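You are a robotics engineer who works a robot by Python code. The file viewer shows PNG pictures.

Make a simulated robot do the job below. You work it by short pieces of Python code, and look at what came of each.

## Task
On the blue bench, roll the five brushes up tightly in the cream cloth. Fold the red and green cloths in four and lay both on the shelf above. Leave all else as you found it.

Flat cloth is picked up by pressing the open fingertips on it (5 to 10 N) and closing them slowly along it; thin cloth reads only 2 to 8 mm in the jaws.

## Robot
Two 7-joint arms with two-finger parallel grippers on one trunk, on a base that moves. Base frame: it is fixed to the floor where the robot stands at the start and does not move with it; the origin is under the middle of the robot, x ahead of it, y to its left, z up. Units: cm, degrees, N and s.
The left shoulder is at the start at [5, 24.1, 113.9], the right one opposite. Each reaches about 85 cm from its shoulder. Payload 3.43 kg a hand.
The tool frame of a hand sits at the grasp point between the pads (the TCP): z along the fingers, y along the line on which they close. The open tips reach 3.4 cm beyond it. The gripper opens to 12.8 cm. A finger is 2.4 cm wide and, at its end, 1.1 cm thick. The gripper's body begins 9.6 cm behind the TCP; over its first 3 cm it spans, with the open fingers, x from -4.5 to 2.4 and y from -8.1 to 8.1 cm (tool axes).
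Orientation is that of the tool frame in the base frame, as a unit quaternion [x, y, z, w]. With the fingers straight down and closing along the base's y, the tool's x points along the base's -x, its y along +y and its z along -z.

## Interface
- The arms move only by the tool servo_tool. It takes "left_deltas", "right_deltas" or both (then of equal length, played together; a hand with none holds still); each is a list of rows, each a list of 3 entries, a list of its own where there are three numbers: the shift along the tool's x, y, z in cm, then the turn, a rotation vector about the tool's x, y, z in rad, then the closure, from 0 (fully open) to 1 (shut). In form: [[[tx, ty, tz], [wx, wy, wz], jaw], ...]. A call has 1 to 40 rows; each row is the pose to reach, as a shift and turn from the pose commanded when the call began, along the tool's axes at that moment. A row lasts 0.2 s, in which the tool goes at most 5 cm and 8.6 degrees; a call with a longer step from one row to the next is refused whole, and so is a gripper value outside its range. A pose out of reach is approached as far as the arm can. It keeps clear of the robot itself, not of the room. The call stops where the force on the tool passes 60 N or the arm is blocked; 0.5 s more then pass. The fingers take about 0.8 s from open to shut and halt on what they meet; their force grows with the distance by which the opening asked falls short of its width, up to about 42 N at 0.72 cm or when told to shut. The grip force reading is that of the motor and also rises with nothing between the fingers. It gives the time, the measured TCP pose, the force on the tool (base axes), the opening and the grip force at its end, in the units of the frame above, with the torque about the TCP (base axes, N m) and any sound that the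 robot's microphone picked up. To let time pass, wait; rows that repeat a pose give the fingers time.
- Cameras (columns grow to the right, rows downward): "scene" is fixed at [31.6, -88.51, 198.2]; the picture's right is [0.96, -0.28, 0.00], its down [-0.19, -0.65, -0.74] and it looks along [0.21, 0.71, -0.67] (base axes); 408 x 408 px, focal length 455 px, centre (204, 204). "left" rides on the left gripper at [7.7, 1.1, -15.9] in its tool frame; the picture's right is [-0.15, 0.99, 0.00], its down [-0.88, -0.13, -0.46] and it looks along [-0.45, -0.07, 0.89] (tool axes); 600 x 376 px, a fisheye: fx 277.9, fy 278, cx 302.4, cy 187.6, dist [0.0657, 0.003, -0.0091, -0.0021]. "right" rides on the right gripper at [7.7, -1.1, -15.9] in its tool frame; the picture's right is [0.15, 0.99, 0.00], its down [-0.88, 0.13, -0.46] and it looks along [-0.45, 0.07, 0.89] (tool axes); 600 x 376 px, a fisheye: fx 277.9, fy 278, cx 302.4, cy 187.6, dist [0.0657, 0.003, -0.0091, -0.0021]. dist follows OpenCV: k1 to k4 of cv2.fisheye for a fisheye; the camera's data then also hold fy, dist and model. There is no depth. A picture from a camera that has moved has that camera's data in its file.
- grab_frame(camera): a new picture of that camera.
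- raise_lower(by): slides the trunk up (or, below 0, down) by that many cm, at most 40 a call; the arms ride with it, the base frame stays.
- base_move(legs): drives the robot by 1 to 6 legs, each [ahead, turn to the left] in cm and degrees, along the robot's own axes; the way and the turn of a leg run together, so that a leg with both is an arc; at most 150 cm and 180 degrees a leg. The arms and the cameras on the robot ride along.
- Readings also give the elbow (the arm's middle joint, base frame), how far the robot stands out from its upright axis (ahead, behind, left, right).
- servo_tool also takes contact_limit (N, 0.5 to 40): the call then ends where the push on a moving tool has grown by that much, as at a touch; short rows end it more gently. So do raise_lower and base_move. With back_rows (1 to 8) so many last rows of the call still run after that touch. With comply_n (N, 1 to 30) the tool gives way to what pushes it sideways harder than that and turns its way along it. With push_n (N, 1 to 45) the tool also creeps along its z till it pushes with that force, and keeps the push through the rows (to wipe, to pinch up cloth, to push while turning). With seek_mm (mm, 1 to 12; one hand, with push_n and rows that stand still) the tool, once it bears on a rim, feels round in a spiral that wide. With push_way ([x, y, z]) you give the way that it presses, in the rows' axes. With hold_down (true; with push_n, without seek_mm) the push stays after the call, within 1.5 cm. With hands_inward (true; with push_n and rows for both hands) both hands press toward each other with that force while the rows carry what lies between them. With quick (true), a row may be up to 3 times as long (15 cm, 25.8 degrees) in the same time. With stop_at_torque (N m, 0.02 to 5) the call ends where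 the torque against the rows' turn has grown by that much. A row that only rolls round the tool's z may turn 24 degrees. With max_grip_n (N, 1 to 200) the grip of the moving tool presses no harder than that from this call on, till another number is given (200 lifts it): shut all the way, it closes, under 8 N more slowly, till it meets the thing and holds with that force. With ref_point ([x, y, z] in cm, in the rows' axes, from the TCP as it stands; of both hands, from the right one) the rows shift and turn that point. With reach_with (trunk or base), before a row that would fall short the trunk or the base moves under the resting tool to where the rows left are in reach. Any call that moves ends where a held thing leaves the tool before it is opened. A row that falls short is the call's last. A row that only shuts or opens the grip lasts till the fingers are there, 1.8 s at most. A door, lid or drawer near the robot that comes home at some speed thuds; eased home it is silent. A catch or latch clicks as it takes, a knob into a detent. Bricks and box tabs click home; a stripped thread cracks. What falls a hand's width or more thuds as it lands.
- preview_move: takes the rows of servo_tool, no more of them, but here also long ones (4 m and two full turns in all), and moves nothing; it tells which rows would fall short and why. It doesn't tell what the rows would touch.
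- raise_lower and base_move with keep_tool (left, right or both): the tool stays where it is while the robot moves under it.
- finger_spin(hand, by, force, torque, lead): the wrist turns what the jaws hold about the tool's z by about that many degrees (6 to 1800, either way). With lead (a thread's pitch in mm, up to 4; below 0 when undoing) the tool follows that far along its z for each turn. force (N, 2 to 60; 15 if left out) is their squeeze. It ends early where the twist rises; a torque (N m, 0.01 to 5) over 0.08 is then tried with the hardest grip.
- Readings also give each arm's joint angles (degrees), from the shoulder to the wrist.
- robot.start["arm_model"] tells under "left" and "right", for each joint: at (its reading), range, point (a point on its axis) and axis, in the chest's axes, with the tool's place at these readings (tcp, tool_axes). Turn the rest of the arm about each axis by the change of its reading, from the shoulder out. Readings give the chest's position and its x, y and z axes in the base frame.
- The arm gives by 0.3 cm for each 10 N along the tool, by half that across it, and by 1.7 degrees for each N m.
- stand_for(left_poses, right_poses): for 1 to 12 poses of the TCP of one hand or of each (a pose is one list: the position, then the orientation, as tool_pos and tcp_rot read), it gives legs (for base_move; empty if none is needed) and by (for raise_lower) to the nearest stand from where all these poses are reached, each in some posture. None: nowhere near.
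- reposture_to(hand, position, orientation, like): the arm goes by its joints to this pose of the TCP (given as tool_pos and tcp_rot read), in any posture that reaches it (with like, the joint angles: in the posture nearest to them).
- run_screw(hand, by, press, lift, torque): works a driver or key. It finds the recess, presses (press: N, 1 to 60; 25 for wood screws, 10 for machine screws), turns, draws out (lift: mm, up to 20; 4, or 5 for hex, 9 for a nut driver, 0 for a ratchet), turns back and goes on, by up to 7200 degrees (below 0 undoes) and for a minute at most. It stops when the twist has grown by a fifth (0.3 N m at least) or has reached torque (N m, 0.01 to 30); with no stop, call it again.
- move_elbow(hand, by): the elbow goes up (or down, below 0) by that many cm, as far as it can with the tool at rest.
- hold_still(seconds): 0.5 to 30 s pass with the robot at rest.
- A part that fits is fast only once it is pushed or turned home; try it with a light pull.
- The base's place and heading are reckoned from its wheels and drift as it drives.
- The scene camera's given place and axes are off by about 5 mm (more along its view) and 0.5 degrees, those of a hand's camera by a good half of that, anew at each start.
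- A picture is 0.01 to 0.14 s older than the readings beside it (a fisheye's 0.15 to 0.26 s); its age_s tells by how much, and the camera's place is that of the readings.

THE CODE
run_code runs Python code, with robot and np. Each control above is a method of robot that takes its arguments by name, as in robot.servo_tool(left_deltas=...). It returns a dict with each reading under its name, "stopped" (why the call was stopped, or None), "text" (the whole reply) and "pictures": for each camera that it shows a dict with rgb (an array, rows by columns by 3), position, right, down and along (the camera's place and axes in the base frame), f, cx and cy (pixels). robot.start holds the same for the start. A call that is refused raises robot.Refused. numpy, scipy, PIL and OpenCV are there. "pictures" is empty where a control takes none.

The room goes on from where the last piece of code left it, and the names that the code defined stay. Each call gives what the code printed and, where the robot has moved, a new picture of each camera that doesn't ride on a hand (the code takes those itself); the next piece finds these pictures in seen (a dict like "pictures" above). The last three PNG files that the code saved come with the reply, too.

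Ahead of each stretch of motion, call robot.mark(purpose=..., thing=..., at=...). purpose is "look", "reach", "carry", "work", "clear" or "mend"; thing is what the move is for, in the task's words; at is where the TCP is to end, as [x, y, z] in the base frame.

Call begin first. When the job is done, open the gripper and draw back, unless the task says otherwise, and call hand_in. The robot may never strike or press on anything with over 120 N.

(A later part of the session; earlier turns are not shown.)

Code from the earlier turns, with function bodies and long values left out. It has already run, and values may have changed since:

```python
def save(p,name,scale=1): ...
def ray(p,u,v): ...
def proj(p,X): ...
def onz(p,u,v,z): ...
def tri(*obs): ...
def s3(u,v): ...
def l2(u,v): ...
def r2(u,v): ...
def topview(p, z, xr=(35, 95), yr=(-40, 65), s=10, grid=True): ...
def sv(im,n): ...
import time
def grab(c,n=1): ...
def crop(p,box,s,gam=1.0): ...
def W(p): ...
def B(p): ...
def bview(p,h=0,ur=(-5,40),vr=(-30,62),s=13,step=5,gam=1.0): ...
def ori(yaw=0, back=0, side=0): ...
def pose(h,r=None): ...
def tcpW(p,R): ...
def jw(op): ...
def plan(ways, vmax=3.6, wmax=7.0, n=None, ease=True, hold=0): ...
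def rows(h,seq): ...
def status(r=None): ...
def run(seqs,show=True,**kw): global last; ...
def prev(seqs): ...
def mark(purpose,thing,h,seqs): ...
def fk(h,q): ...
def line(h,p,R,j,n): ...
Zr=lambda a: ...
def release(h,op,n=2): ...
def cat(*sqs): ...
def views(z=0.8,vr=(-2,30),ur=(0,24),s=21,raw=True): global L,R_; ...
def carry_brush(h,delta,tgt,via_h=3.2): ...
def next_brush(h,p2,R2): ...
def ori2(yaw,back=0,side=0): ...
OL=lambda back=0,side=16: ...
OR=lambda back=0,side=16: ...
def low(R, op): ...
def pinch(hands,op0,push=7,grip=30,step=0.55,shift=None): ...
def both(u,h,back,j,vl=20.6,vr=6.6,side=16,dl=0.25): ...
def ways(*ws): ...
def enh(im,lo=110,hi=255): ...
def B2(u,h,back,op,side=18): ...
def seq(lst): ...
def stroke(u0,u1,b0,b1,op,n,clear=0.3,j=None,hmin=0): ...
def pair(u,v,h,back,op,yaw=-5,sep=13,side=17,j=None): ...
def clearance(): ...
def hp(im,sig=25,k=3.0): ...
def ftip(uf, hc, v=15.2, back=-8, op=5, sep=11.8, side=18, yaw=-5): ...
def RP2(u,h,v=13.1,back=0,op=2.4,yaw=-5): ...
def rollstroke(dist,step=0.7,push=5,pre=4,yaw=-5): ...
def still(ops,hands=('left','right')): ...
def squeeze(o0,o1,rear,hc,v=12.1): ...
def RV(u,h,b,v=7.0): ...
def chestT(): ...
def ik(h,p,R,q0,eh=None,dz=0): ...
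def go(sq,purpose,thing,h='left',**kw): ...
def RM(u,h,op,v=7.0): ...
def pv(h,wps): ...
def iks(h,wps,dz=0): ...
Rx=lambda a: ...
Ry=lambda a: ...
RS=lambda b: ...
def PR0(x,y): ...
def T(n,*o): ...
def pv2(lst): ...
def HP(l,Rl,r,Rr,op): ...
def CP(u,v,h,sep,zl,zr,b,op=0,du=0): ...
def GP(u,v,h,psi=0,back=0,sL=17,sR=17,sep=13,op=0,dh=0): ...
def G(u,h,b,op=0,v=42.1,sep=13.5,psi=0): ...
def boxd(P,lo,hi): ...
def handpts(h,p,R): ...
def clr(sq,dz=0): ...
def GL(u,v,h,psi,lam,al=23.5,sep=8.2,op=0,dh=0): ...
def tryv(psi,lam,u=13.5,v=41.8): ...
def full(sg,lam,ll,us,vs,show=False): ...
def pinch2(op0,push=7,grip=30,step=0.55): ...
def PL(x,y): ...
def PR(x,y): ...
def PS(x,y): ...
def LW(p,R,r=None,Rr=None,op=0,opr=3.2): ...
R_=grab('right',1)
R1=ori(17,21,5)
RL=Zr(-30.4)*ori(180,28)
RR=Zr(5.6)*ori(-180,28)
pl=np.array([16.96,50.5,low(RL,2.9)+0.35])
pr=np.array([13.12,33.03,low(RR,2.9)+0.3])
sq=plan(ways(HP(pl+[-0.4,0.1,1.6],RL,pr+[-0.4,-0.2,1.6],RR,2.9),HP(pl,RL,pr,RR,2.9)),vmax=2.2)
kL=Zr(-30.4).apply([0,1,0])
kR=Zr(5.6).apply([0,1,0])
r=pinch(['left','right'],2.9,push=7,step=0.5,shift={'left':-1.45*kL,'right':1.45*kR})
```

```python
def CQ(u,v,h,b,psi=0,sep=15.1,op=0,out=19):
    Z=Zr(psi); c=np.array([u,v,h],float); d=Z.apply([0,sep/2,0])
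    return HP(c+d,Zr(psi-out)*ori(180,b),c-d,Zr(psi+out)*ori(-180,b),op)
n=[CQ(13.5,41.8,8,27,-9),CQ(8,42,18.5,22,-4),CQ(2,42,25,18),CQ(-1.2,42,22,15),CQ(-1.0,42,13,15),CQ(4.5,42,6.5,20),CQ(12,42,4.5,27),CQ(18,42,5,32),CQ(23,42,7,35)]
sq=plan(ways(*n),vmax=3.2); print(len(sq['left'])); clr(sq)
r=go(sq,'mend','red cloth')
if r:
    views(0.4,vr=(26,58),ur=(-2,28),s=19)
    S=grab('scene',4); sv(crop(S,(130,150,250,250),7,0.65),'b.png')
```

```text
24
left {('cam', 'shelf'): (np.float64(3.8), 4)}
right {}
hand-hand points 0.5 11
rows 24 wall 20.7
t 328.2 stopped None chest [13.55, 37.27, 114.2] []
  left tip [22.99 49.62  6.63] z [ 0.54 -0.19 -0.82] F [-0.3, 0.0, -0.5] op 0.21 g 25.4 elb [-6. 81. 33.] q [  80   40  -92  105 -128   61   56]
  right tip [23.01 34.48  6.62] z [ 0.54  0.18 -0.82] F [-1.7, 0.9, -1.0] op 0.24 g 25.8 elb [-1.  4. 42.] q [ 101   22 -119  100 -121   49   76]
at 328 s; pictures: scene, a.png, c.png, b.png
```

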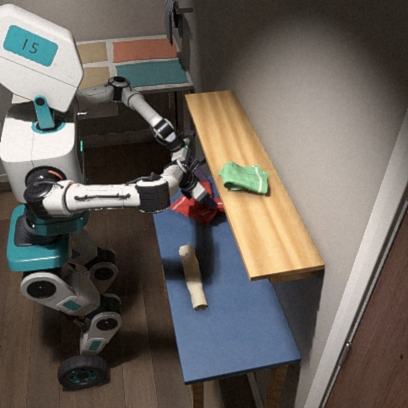

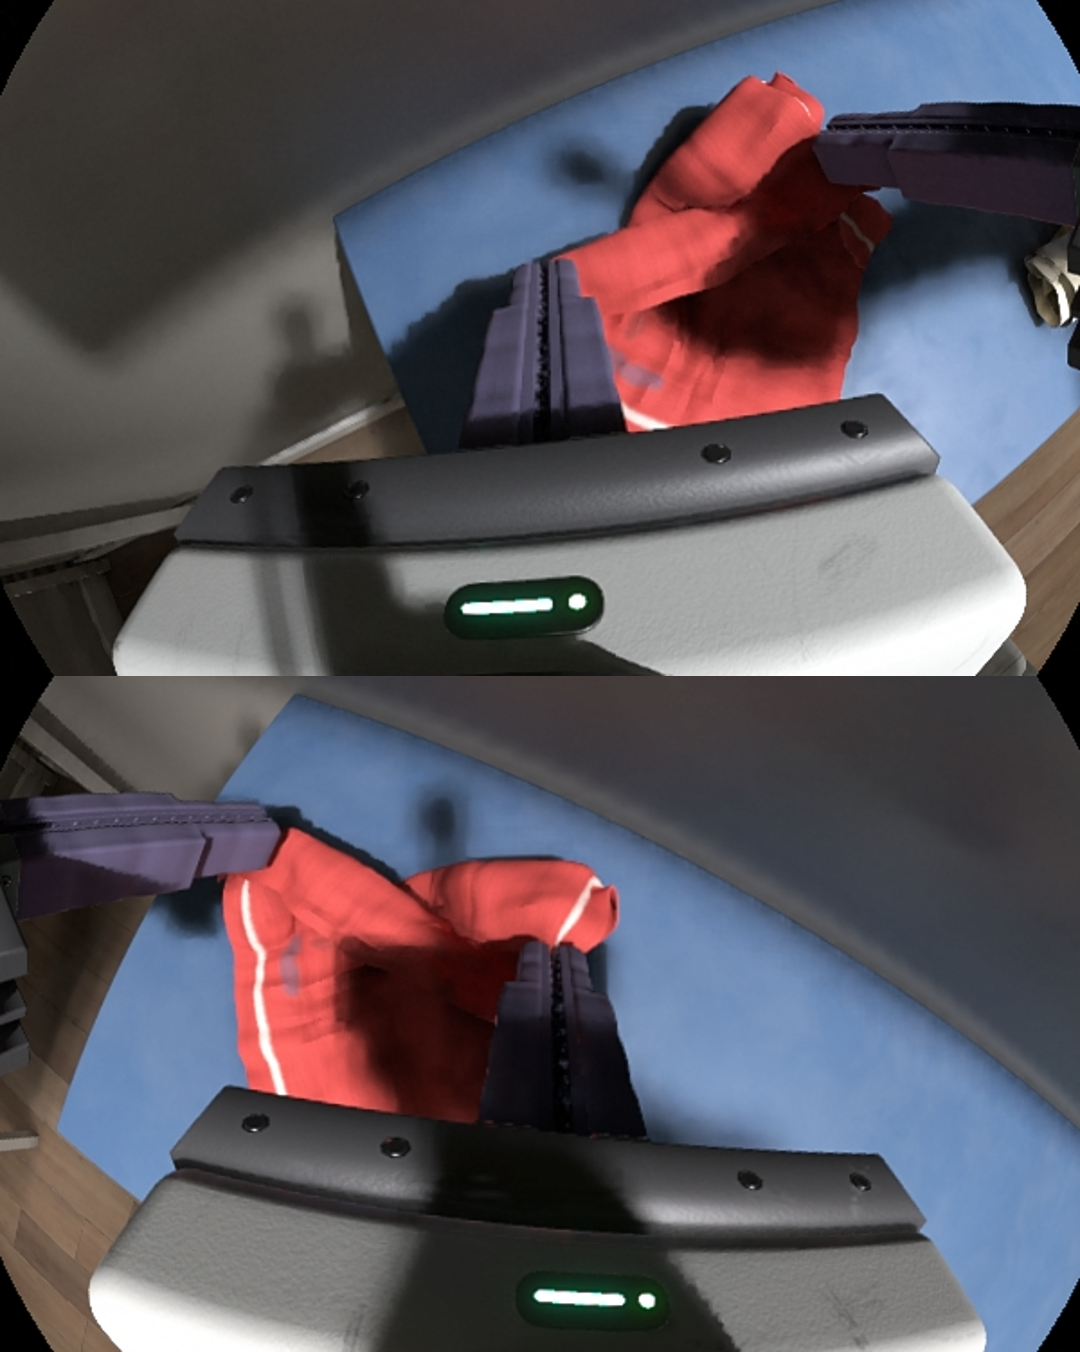

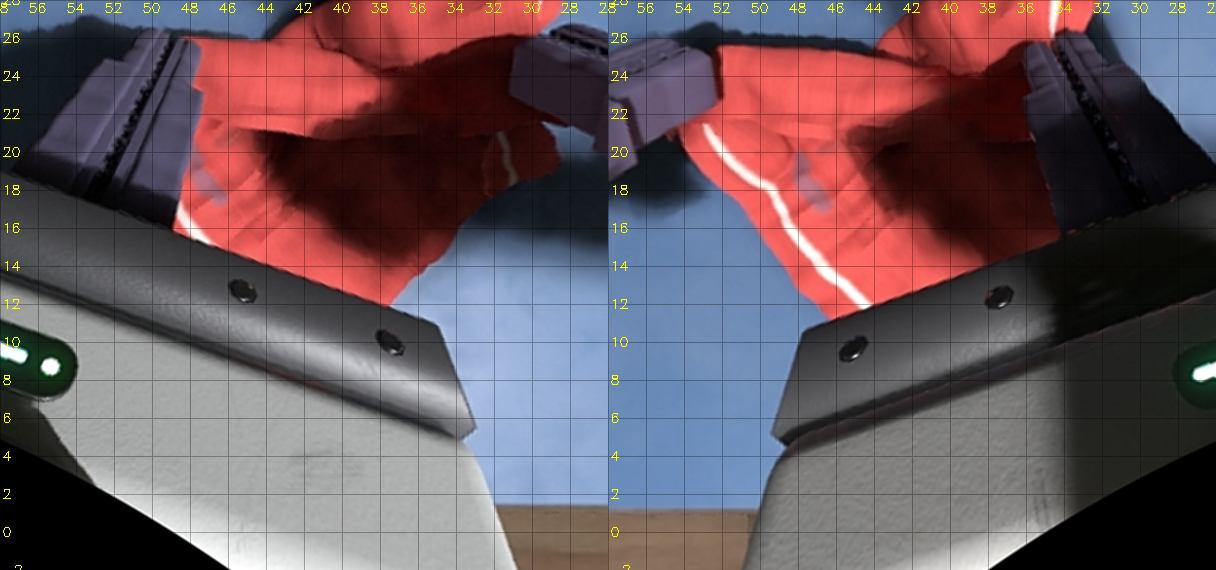

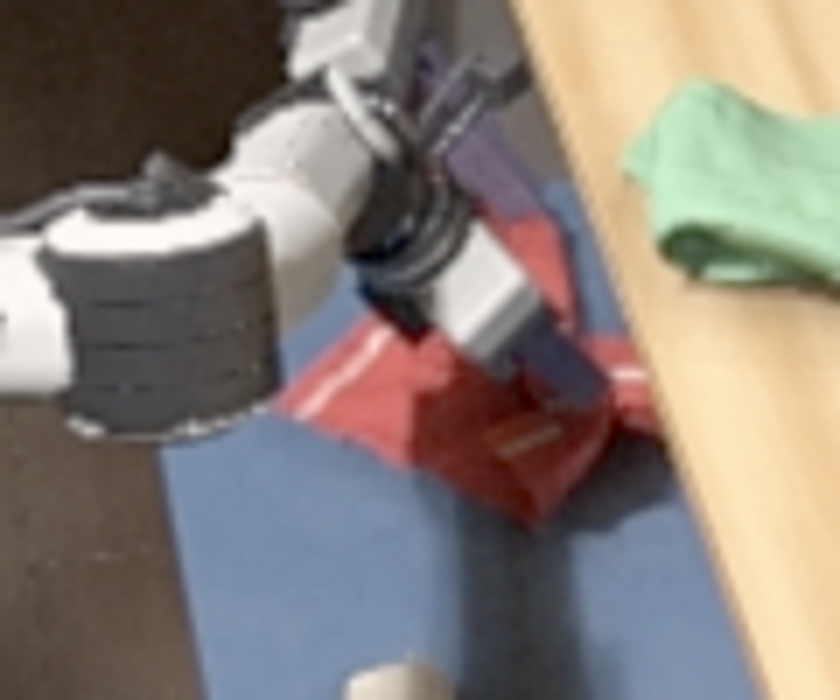

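```python
n=[CQ(20,42,4.2,32),CQ(16.5,42,1.6,28)]
sq=plan(ways(*n),vmax=2.6)
pl_,Rl_,_=sq['left'][-1]; pr_,Rr_,_=sq['right'][-1]
sq['left']+=[(pl_,Rl_,1.0)]*3+[(pl_+[0,d,0.1],Rl_,1.0) for d in (0.4,1.4,2.6,3.6,4.0)]
sq['right']+=[(pr_+[0,-0.5,0],Rr_,jw(1.4)),(pr_+[0,-1.0,0.1],Rr_,jw(2.9)),(pr_+[-0.2,-1.0,1.0],Rr_,jw(2.9))]+[(pr_+[-0.4-0.15*i,-1.0+0.3*i,h],Rr_,jw(2.9)) for i,h in enumerate((2.4,3.3,3.7,3.8,3.8))]
r=go(sq,'mend','red cloth')
if r:
    views(0.6,vr=(26,58),ur=(0,30),s=19)
    S=grab('scene',4); sv(crop(S,(130,150,250,250),7,0.65),'b.png')
```

```text
rows 14 wall 12.4
t 331.5 stopped None chest [13.55, 37.26, 114.15] []
  left tip [16.48 53.55  1.69] z [ 0.44 -0.15 -0.89] F [-1.5, -2.9, 0.2] op 0.21 g 26.1 elb [-9. 84. 32.] q [  77   48  -97  113 -128   62   56]
  right tip [15.46 34.64  5.38] z [ 0.45  0.16 -0.88] F [0.1, -0.2, -0.4] op 2.94 g 0.0 elb [-1.  4. 43.] q [ 103   22 -119  110 -119   55   82]
at 331 s; pictures: scene, a.png, c.png, b.png
```

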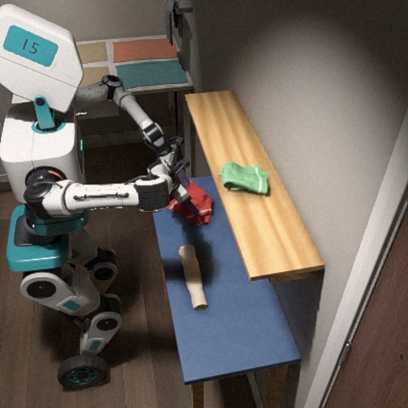

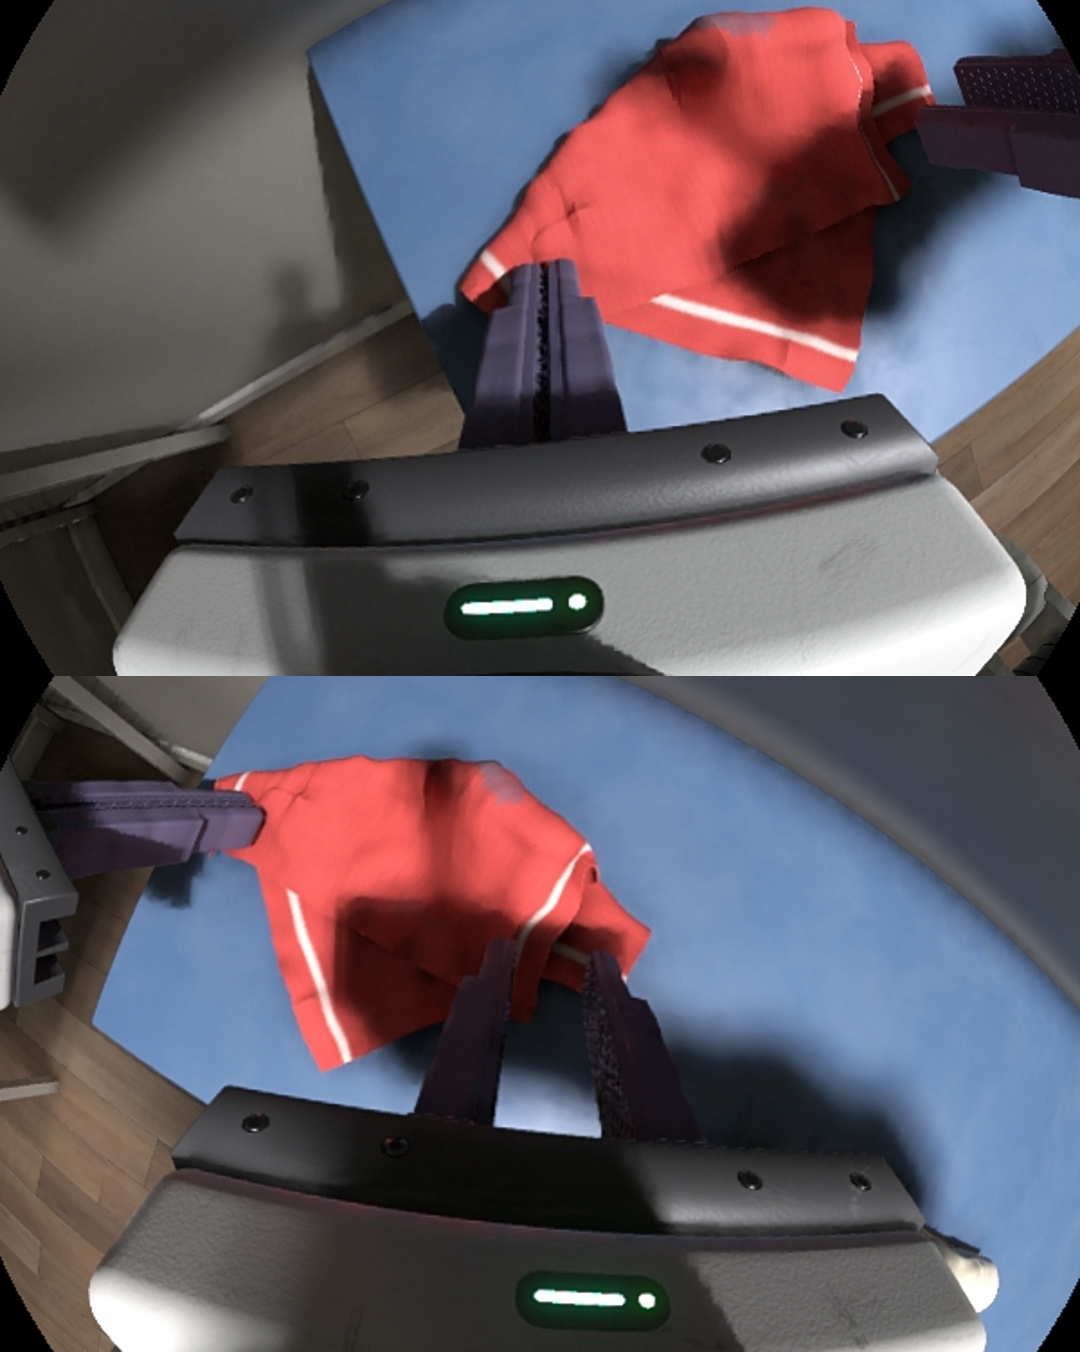

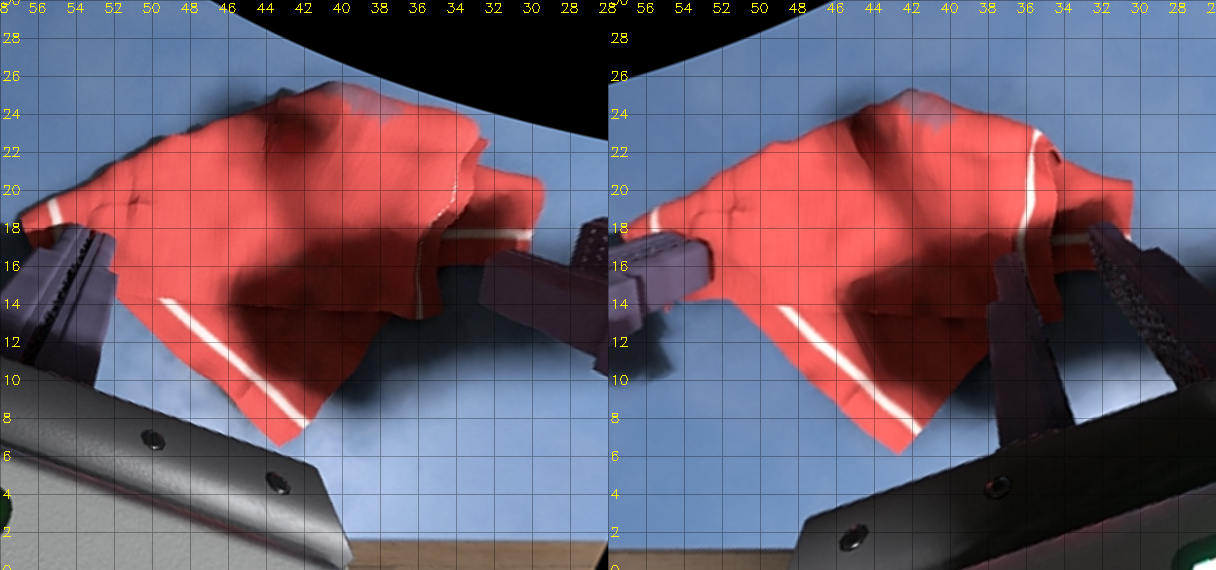

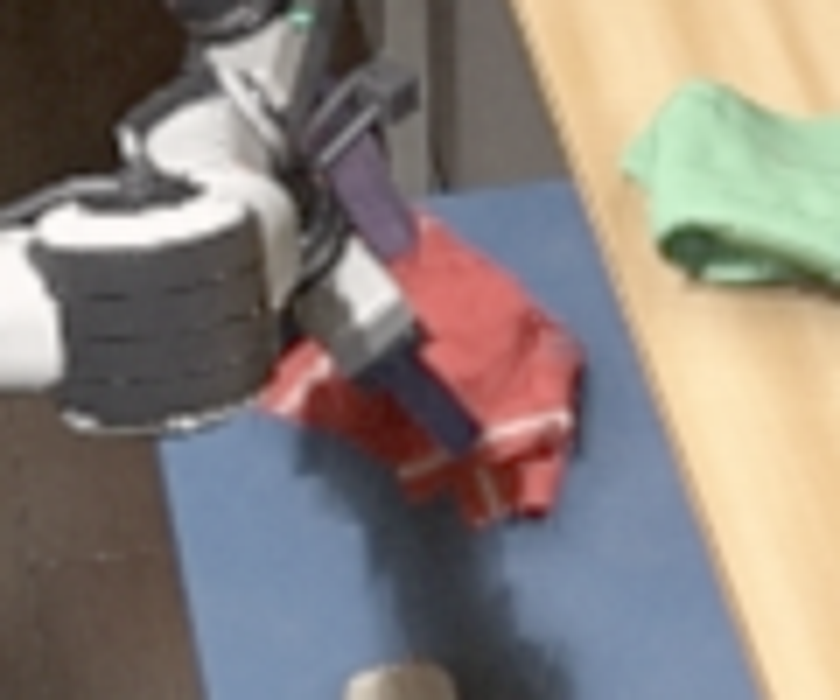

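```python
pl_,Rl_=pose('left'); Rl_=Zr(-19)*ori(180,28); RR=Zr(10)*ori(-180,28)
p0=np.array([15.35,37.3,low(RR,2.9)+0.2])
w=ways({'left':(pl_+[0,-0.2,0],Rl_,1.0),'right':(p0+[0,-0.2,1.2],RR,jw(2.9))},{'left':(pl_+[0,-0.5,0],Rl_,1.0),'right':(p0,RR,jw(2.9))})
sq=plan(w,vmax=2.0)
d=np.array([-3.5,-1.7,0])
for f in (0.08,0.3,0.55,0.8,0.97,1.0):
    sq['left'].append((pl_+[0,-0.5-0.6*f,0]+d*f,Rl_,1.0)); sq['right'].append((p0+d*f,RR,jw(2.9)))
r=go(sq,'mend','red cloth',h='right')
if r: views(0.5,vr=(26,58),ur=(0,30),s=19)
```

```text
rows 11 wall 8.2
t 333.9 stopped None chest [13.54, 37.26, 114.23] []
  left tip [12.93 50.75  1.66] z [ 0.45 -0.15 -0.88] F [0.2, -0.3, 0.2] op 0.21 g 25.4 elb [-8. 83. 31.] q [  75   46  -97  120 -134   67   65]
  right tip [11.96 35.6   0.81] z [ 0.46  0.08 -0.88] F [0.6, 1.7, 2.1] op 2.94 g 0.1 elb [ 0.  7. 39.] q [  96   16 -120  112 -128   63  101]
at 334 s; pictures: scene, a.png, c.png
```

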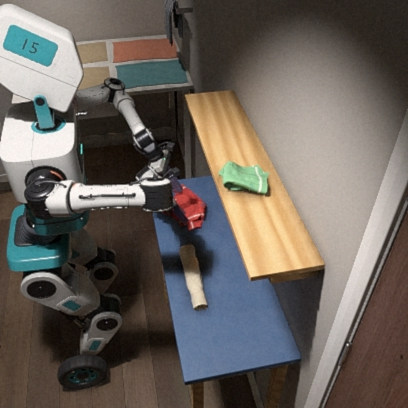

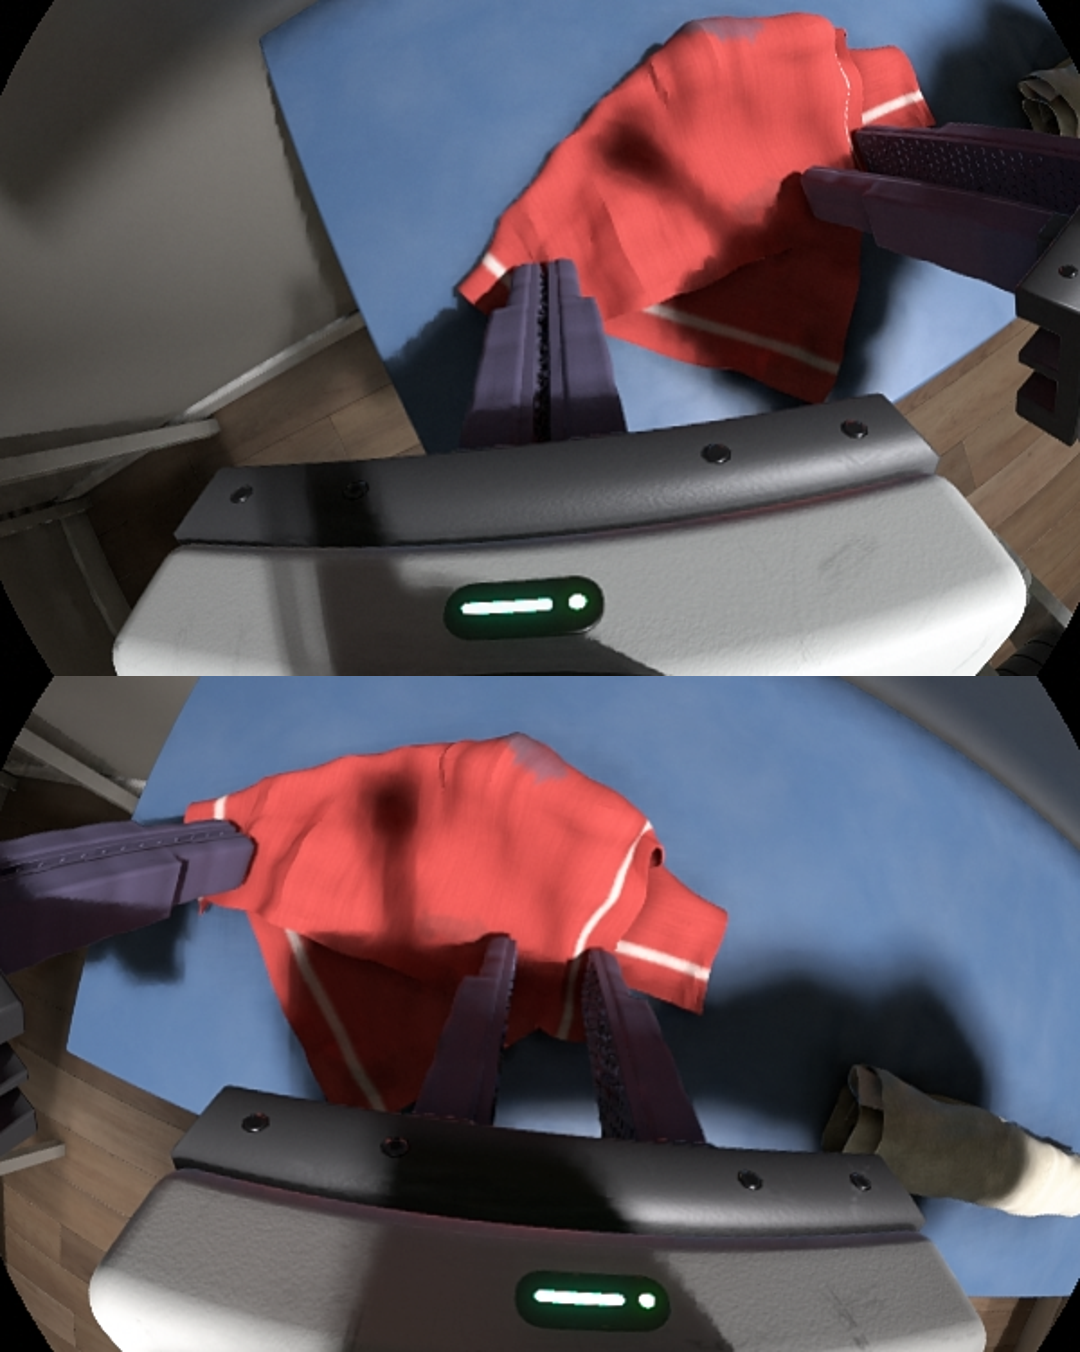

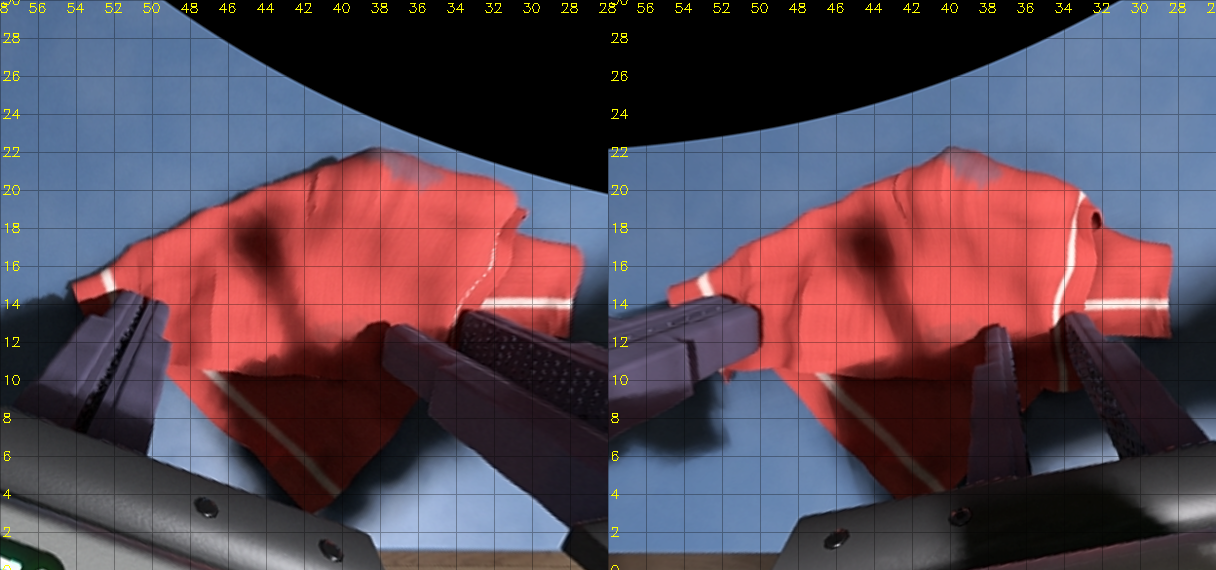

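```python
pl_,_=pose('left'); pr_,_=pose('right'); RR2=Zr(12)*ori(-180,38)
w=ways({'left':(pl_,Rl_,1.0),'right':(pr_+[-0.2,0,2.4],RR,jw(2.9))},{'left':(pl_+[-1.0,4.0,0.2],Rl_,1.0),'right':(np.array([10.6,38.6,3.8]),RR2,jw(2.9))})
sq=plan(w,vmax=1.6,wmax=5)
r=go(sq,'mend','red cloth')
if r:
    views(0.5,vr=(26,58),ur=(0,26),s=19)
    sv(crop(R_,(180,60,420,240),4.5,0.6),'b.png')
```

```text
rows 7 wall 4.9
t 335.8 stopped None chest [13.56, 37.25, 114.14] []
  left tip [11.92 54.74  1.84] z [ 0.44 -0.15 -0.89] F [-0.7, -1.9, -1.2] op 0.21 g 25.5 elb [-11.  86.  32.] q [  75   54  -97  123 -132   64   60]
  right tip [10.48 38.58  3.72] z [ 0.6   0.13 -0.79] F [-1.7, 0.5, 0.0] op 2.94 g 0.0 elb [ 0.  9. 39.] q [  96   12 -120  119 -140   72  112]
at 336 s; pictures: scene, a.png, c.png, b.png
```

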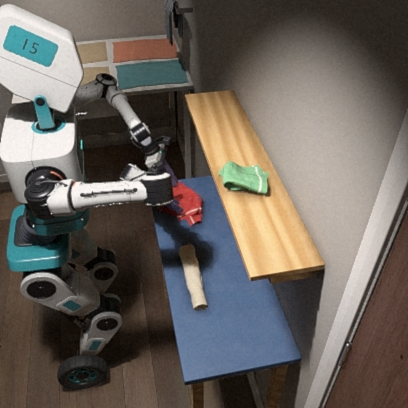

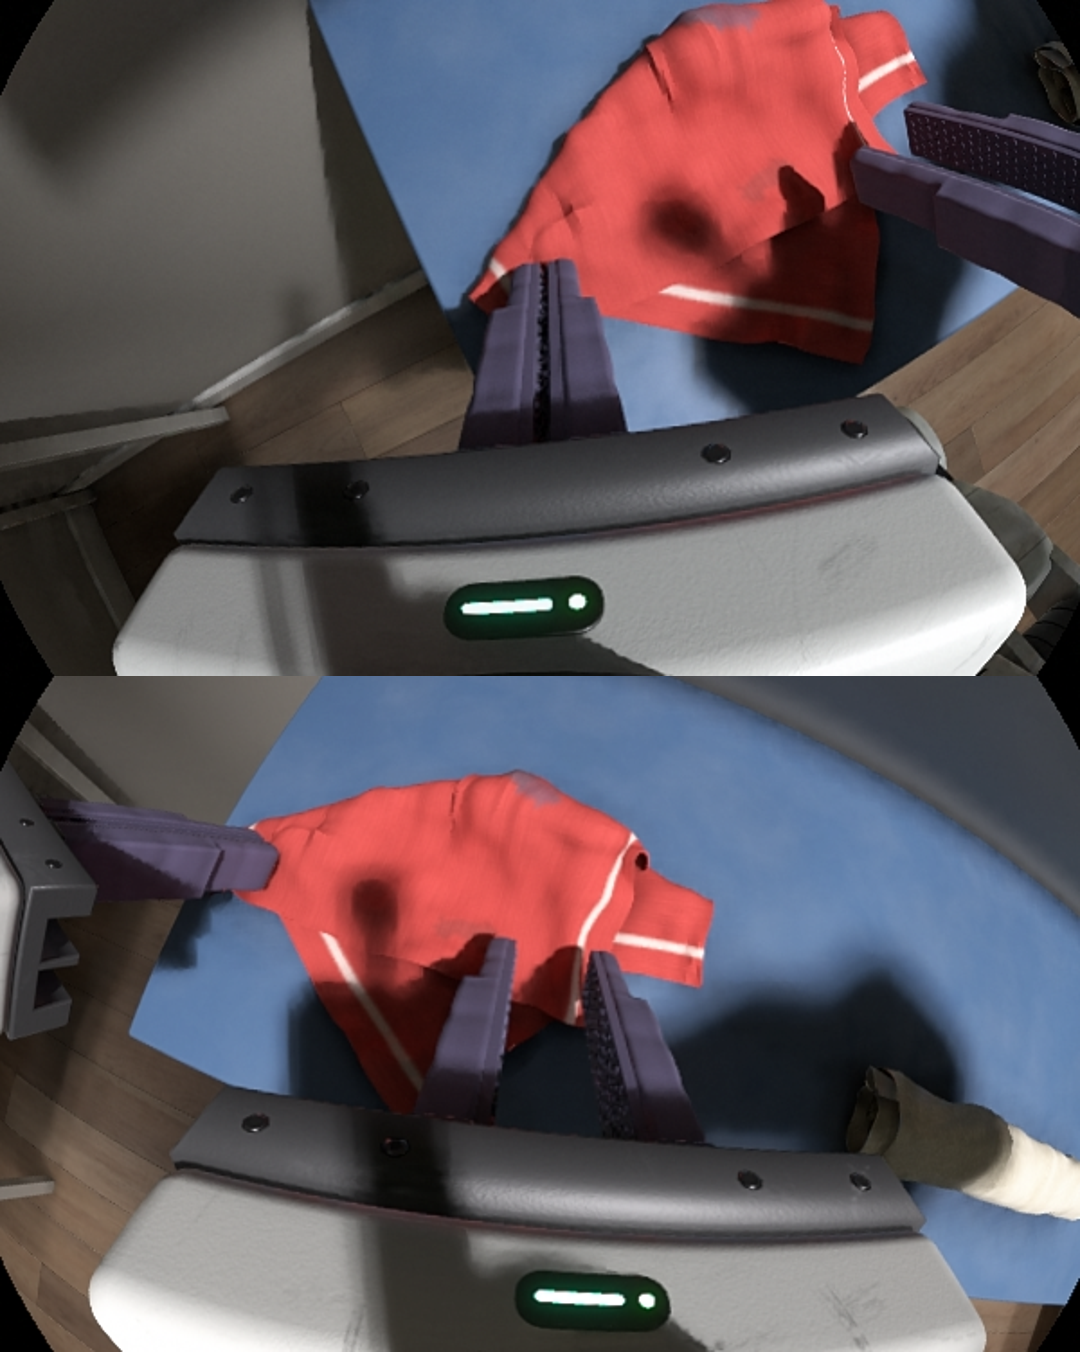

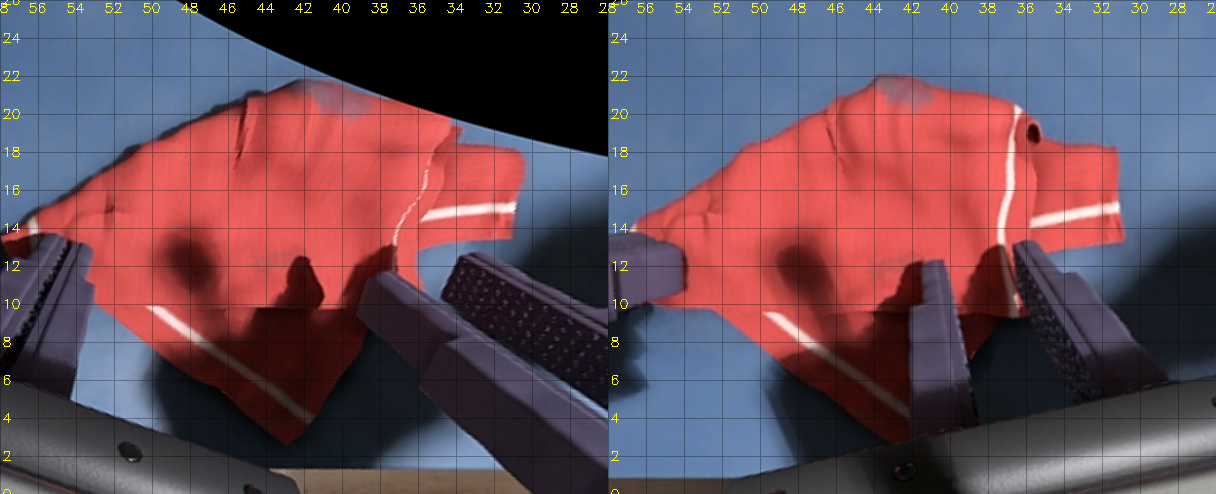

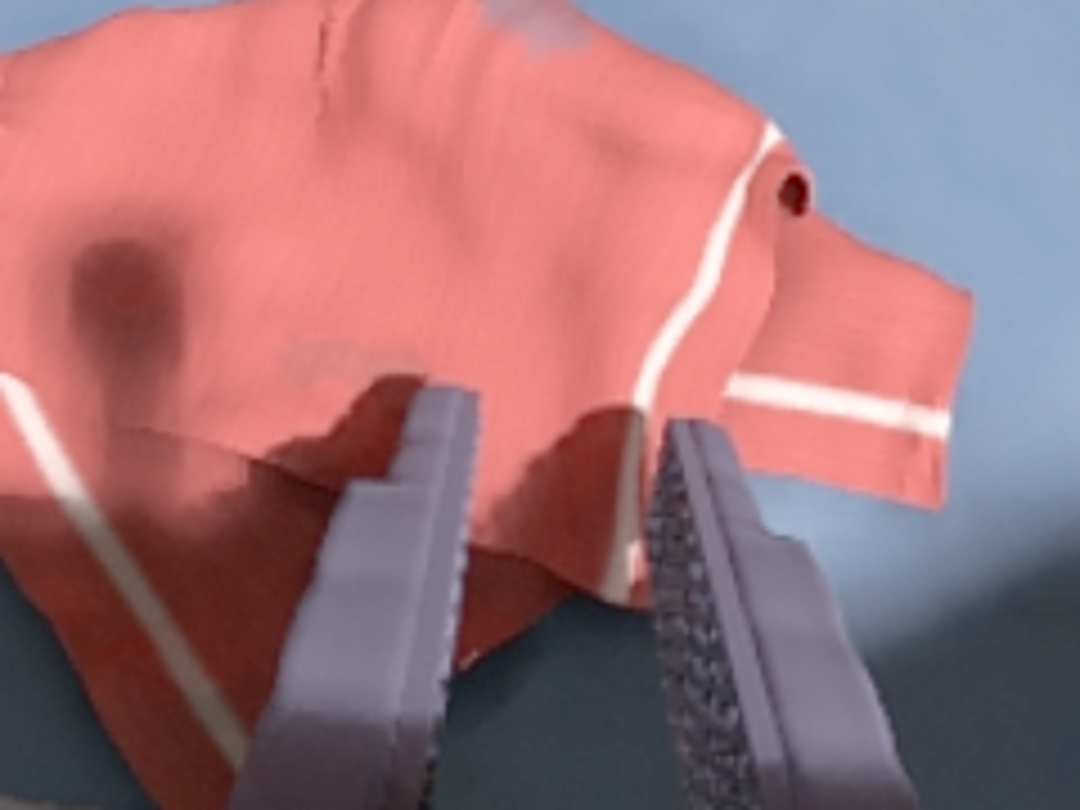

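```python
pl_,_=pose('left'); RR3=Zr(21)*ori(-180,37); Rl3=Zr(-22)*ori(180,30)
p0=np.array([11.85,39.6,low(RR3,2.8)+0.35])
sq=plan(ways({'left':(pl_+[0,-0.3,0],Rl3,1.0),'right':(p0,RR3,jw(2.8))}),vmax=1.6,wmax=5)
r=go(sq,'mend','red cloth',h='right')
if r and not r['stopped']:
    kR=Zr(21).apply([0,1,0])
    print(pv2([HP(pl_+[0,-0.3,0],Rl3,p0+1.4*kR,RR3,0)]))
    r=pinch(['right'],2.8,push=6.5,step=0.5,shift={'right':1.3*kR})
    views(0.5,vr=(26,58),ur=(0,26),s=19)
```

```text
rows 4 wall 4.7
t 337.3 stopped None chest [13.55, 37.26, 114.25] []
  left tip [11.98 54.48  1.85] z [ 0.47 -0.19 -0.86] F [0.4, -0.2, -1.4] op 0.21 g 25.9 elb [-12.  87.  32.] q [  75   55  -98  124 -136   60   60]
  right tip [11.88 39.62  1.04] z [ 0.56  0.21 -0.8 ] F [-1.0, 0.1, -0.1] op 2.83 g 0.1 elb [ 0.  9. 39.] q [  95   13 -124  114 -143   61  104]
every row is in reach
rows 8 wall 8.0
t 339.3 stopped None chest [13.52, 37.25, 114.25] []
  left tip [11.94 54.44  1.9 ] z [ 0.47 -0.19 -0.86] F [0.6, -0.3, -1.0] op 0.21 g 25.8 elb [-12.  87.  32.] q [  75   55  -98  125 -136   60   60]
  right tip [11.67 40.67  0.96] z [ 0.57  0.21 -0.8 ] F [0.1, -0.6, 6.1] op 0.17 g 42.0 elb [ 1. 10. 38.] q [  94   11 -123  114 -143   62  105]
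at 339 s; pictures: scene, a.png, c.png
```

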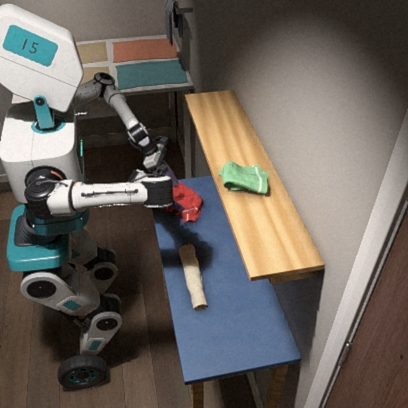

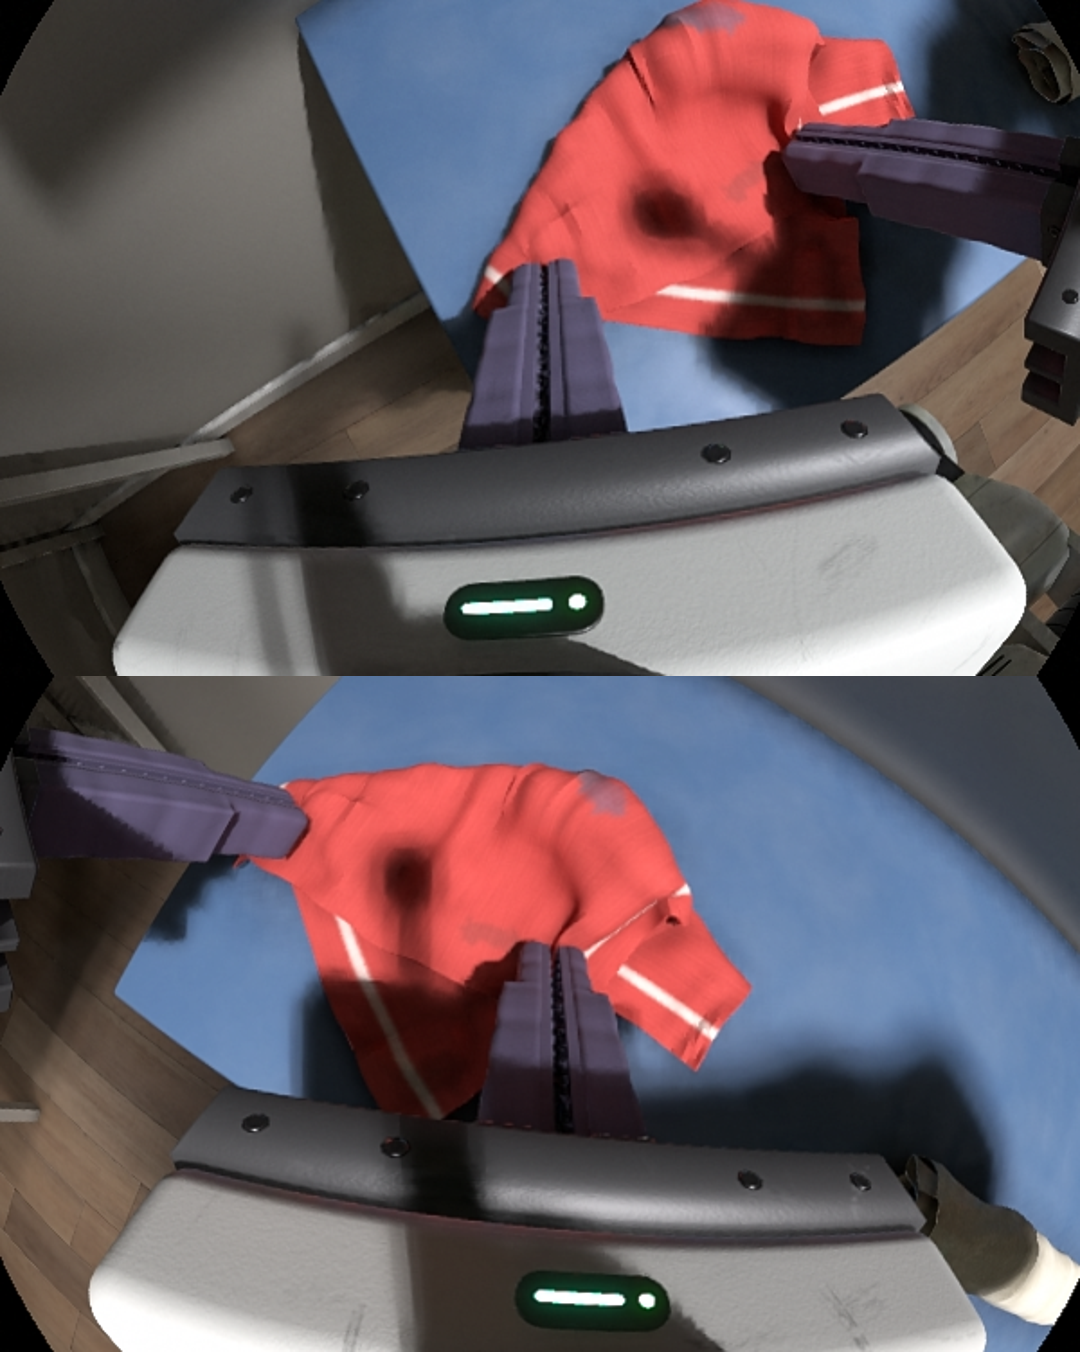

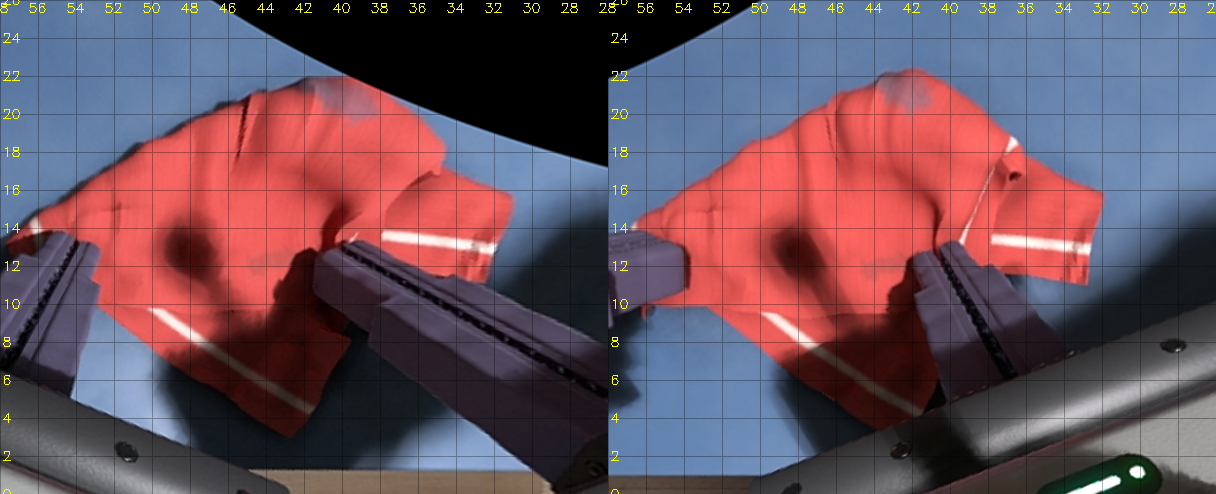

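```python
n=[CQ(11.3,46.5,8.5,30,0,13.7,out=22)]
sq=plan(ways(*n),vmax=2.6); clr(sq)
r=go(sq,'mend','red cloth')
if r:
    views(0.4,vr=(26,58),ur=(-2,28),s=19)
    S=grab('scene',4); sv(crop(S,(130,150,250,250),7,0.65),'b.png')
```

```text
left {}
right {}
hand-hand points 2.0 5
rows 6 wall 5.7
t 340.9 stopped None chest [13.56, 37.27, 114.13] []
  left tip [11.31 53.35  8.52] z [ 0.46 -0.19 -0.87] F [1.3, -0.8, -1.0] op 0.21 g 26.2 elb [-11.  87.  34.] q [  82   55  -93  129 -124   68   58]
  right tip [11.14 39.69  8.19] z [ 0.45  0.19 -0.87] F [-1.1, 1.7, -1.9] op 0.21 g 25.3 elb [-1.  8. 45.] q [ 107   15 -117  116 -118   59   90]
at 341 s; pictures: scene, a.png, c.png, b.png
```

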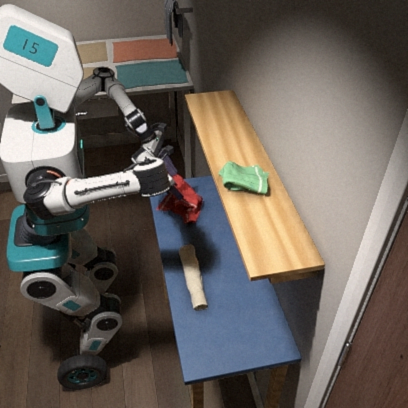

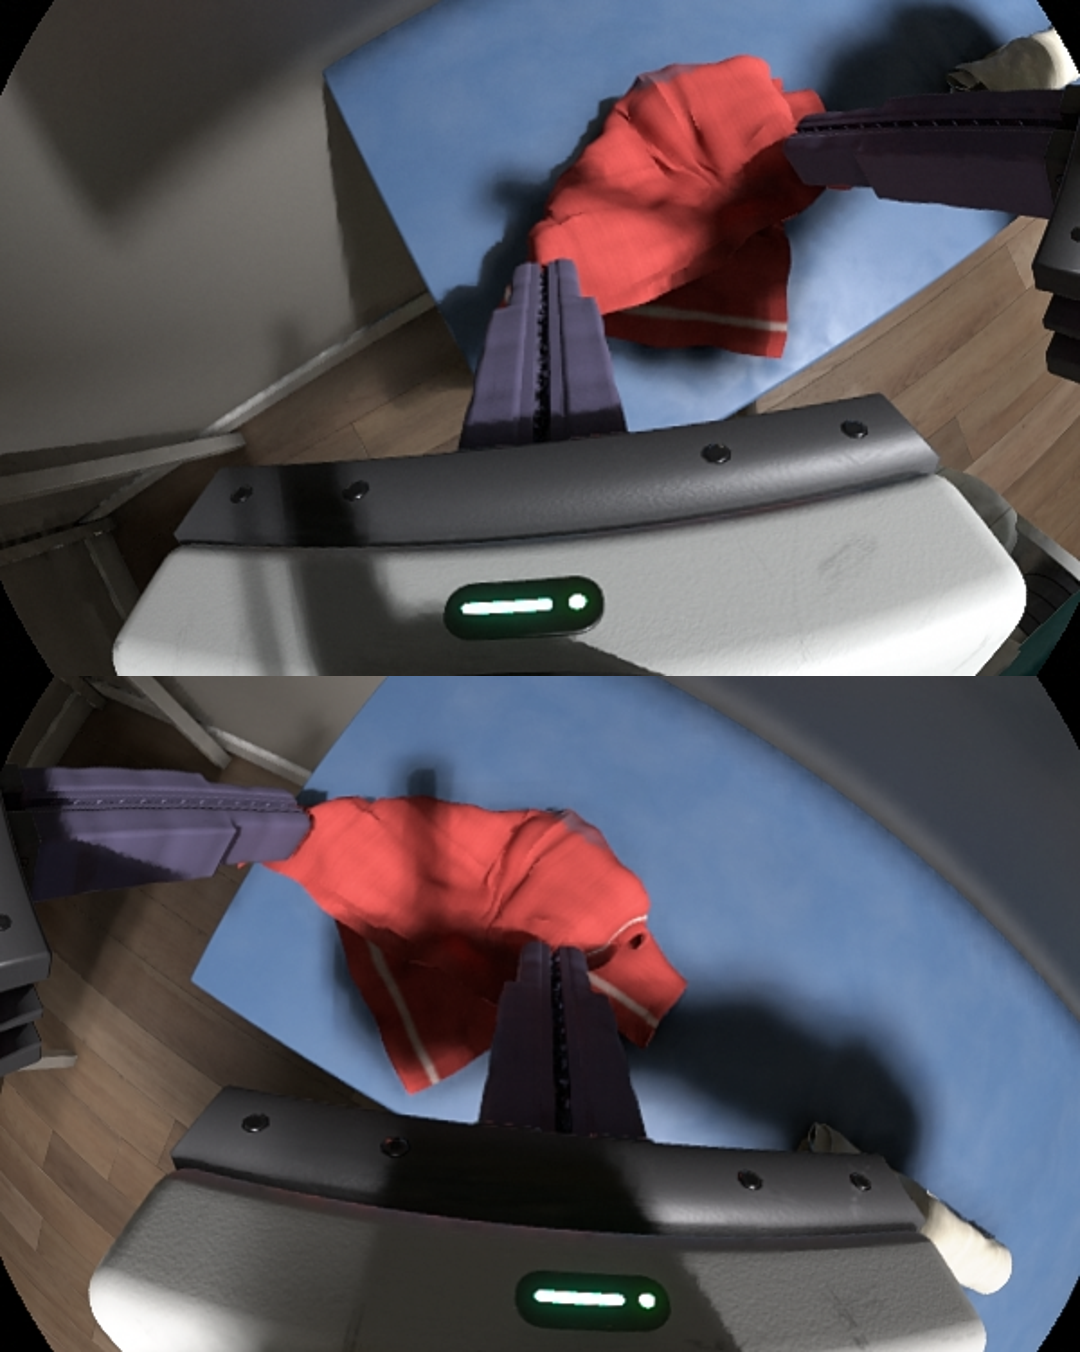

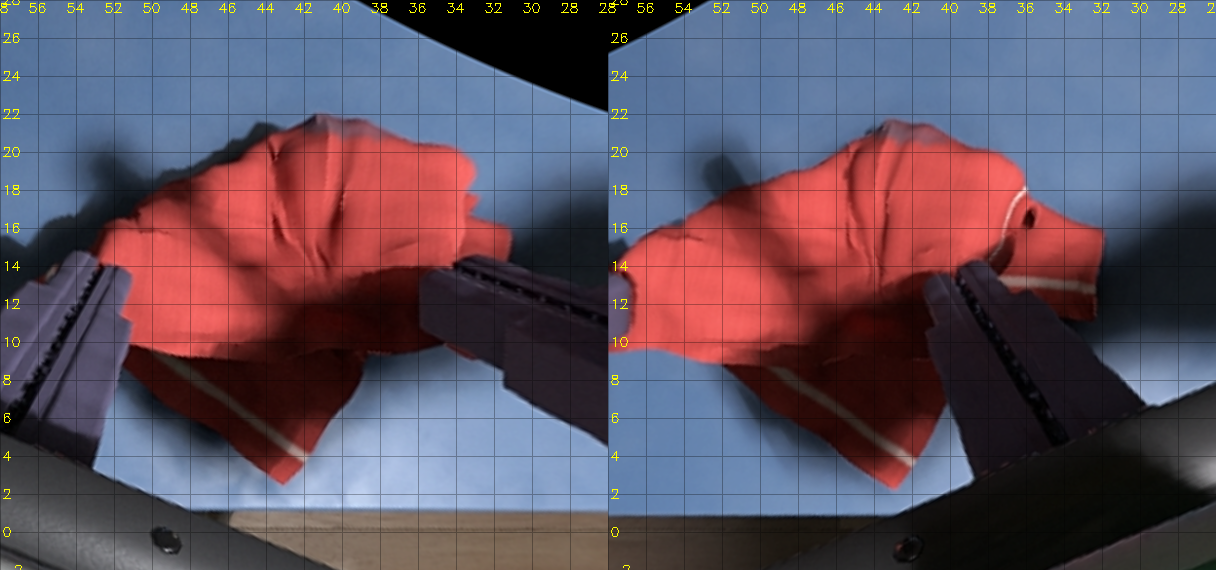

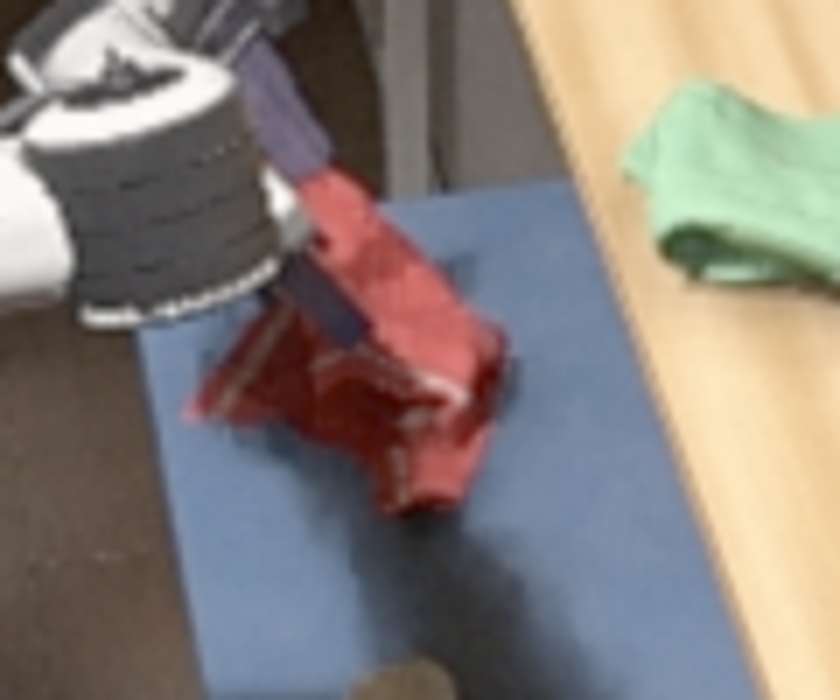

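```python
n=[CQ(7.5,44.5,18,25,0,13.7,out=23),CQ(2.5,43,26.5,21,0,13.7,out=25)]
sq=plan(ways(*n),vmax=3.0); clr(sq)
r=go(sq,'mend','red cloth')
if r:
    time.sleep(1.5)
    L=grab('left',1); R_=grab('right',1); S=grab('scene',2)
    sv(np.vstack([crop(L,(150,0,500,260),3,0.8),crop(R_,(100,0,450,260),3,0.8)]),'a.png'); sv(crop(S,(125,120,215,225),9,0.65),'b.png')
```

```text
left {}
right {}
hand-hand points 1.1 8
rows 9 wall 6.8
t 343.2 stopped None chest [13.57, 37.27, 114.21] []
  left tip [ 2.58 49.91 26.54] z [ 0.32 -0.15 -0.93] F [0.1, -1.5, -1.0] op 0.21 g 25.7 elb [-8. 83. 45.] q [108  46 -76 130 -81  92  62]
  right tip [ 2.54 36.1  26.42] z [ 0.33  0.15 -0.93] F [0.2, 1.1, -1.9] op 0.21 g 25.5 elb [-7.  2. 55.] q [128  26 -96 122 -76  74  71]
at 345 s; pictures: scene, a.png, b.png
```

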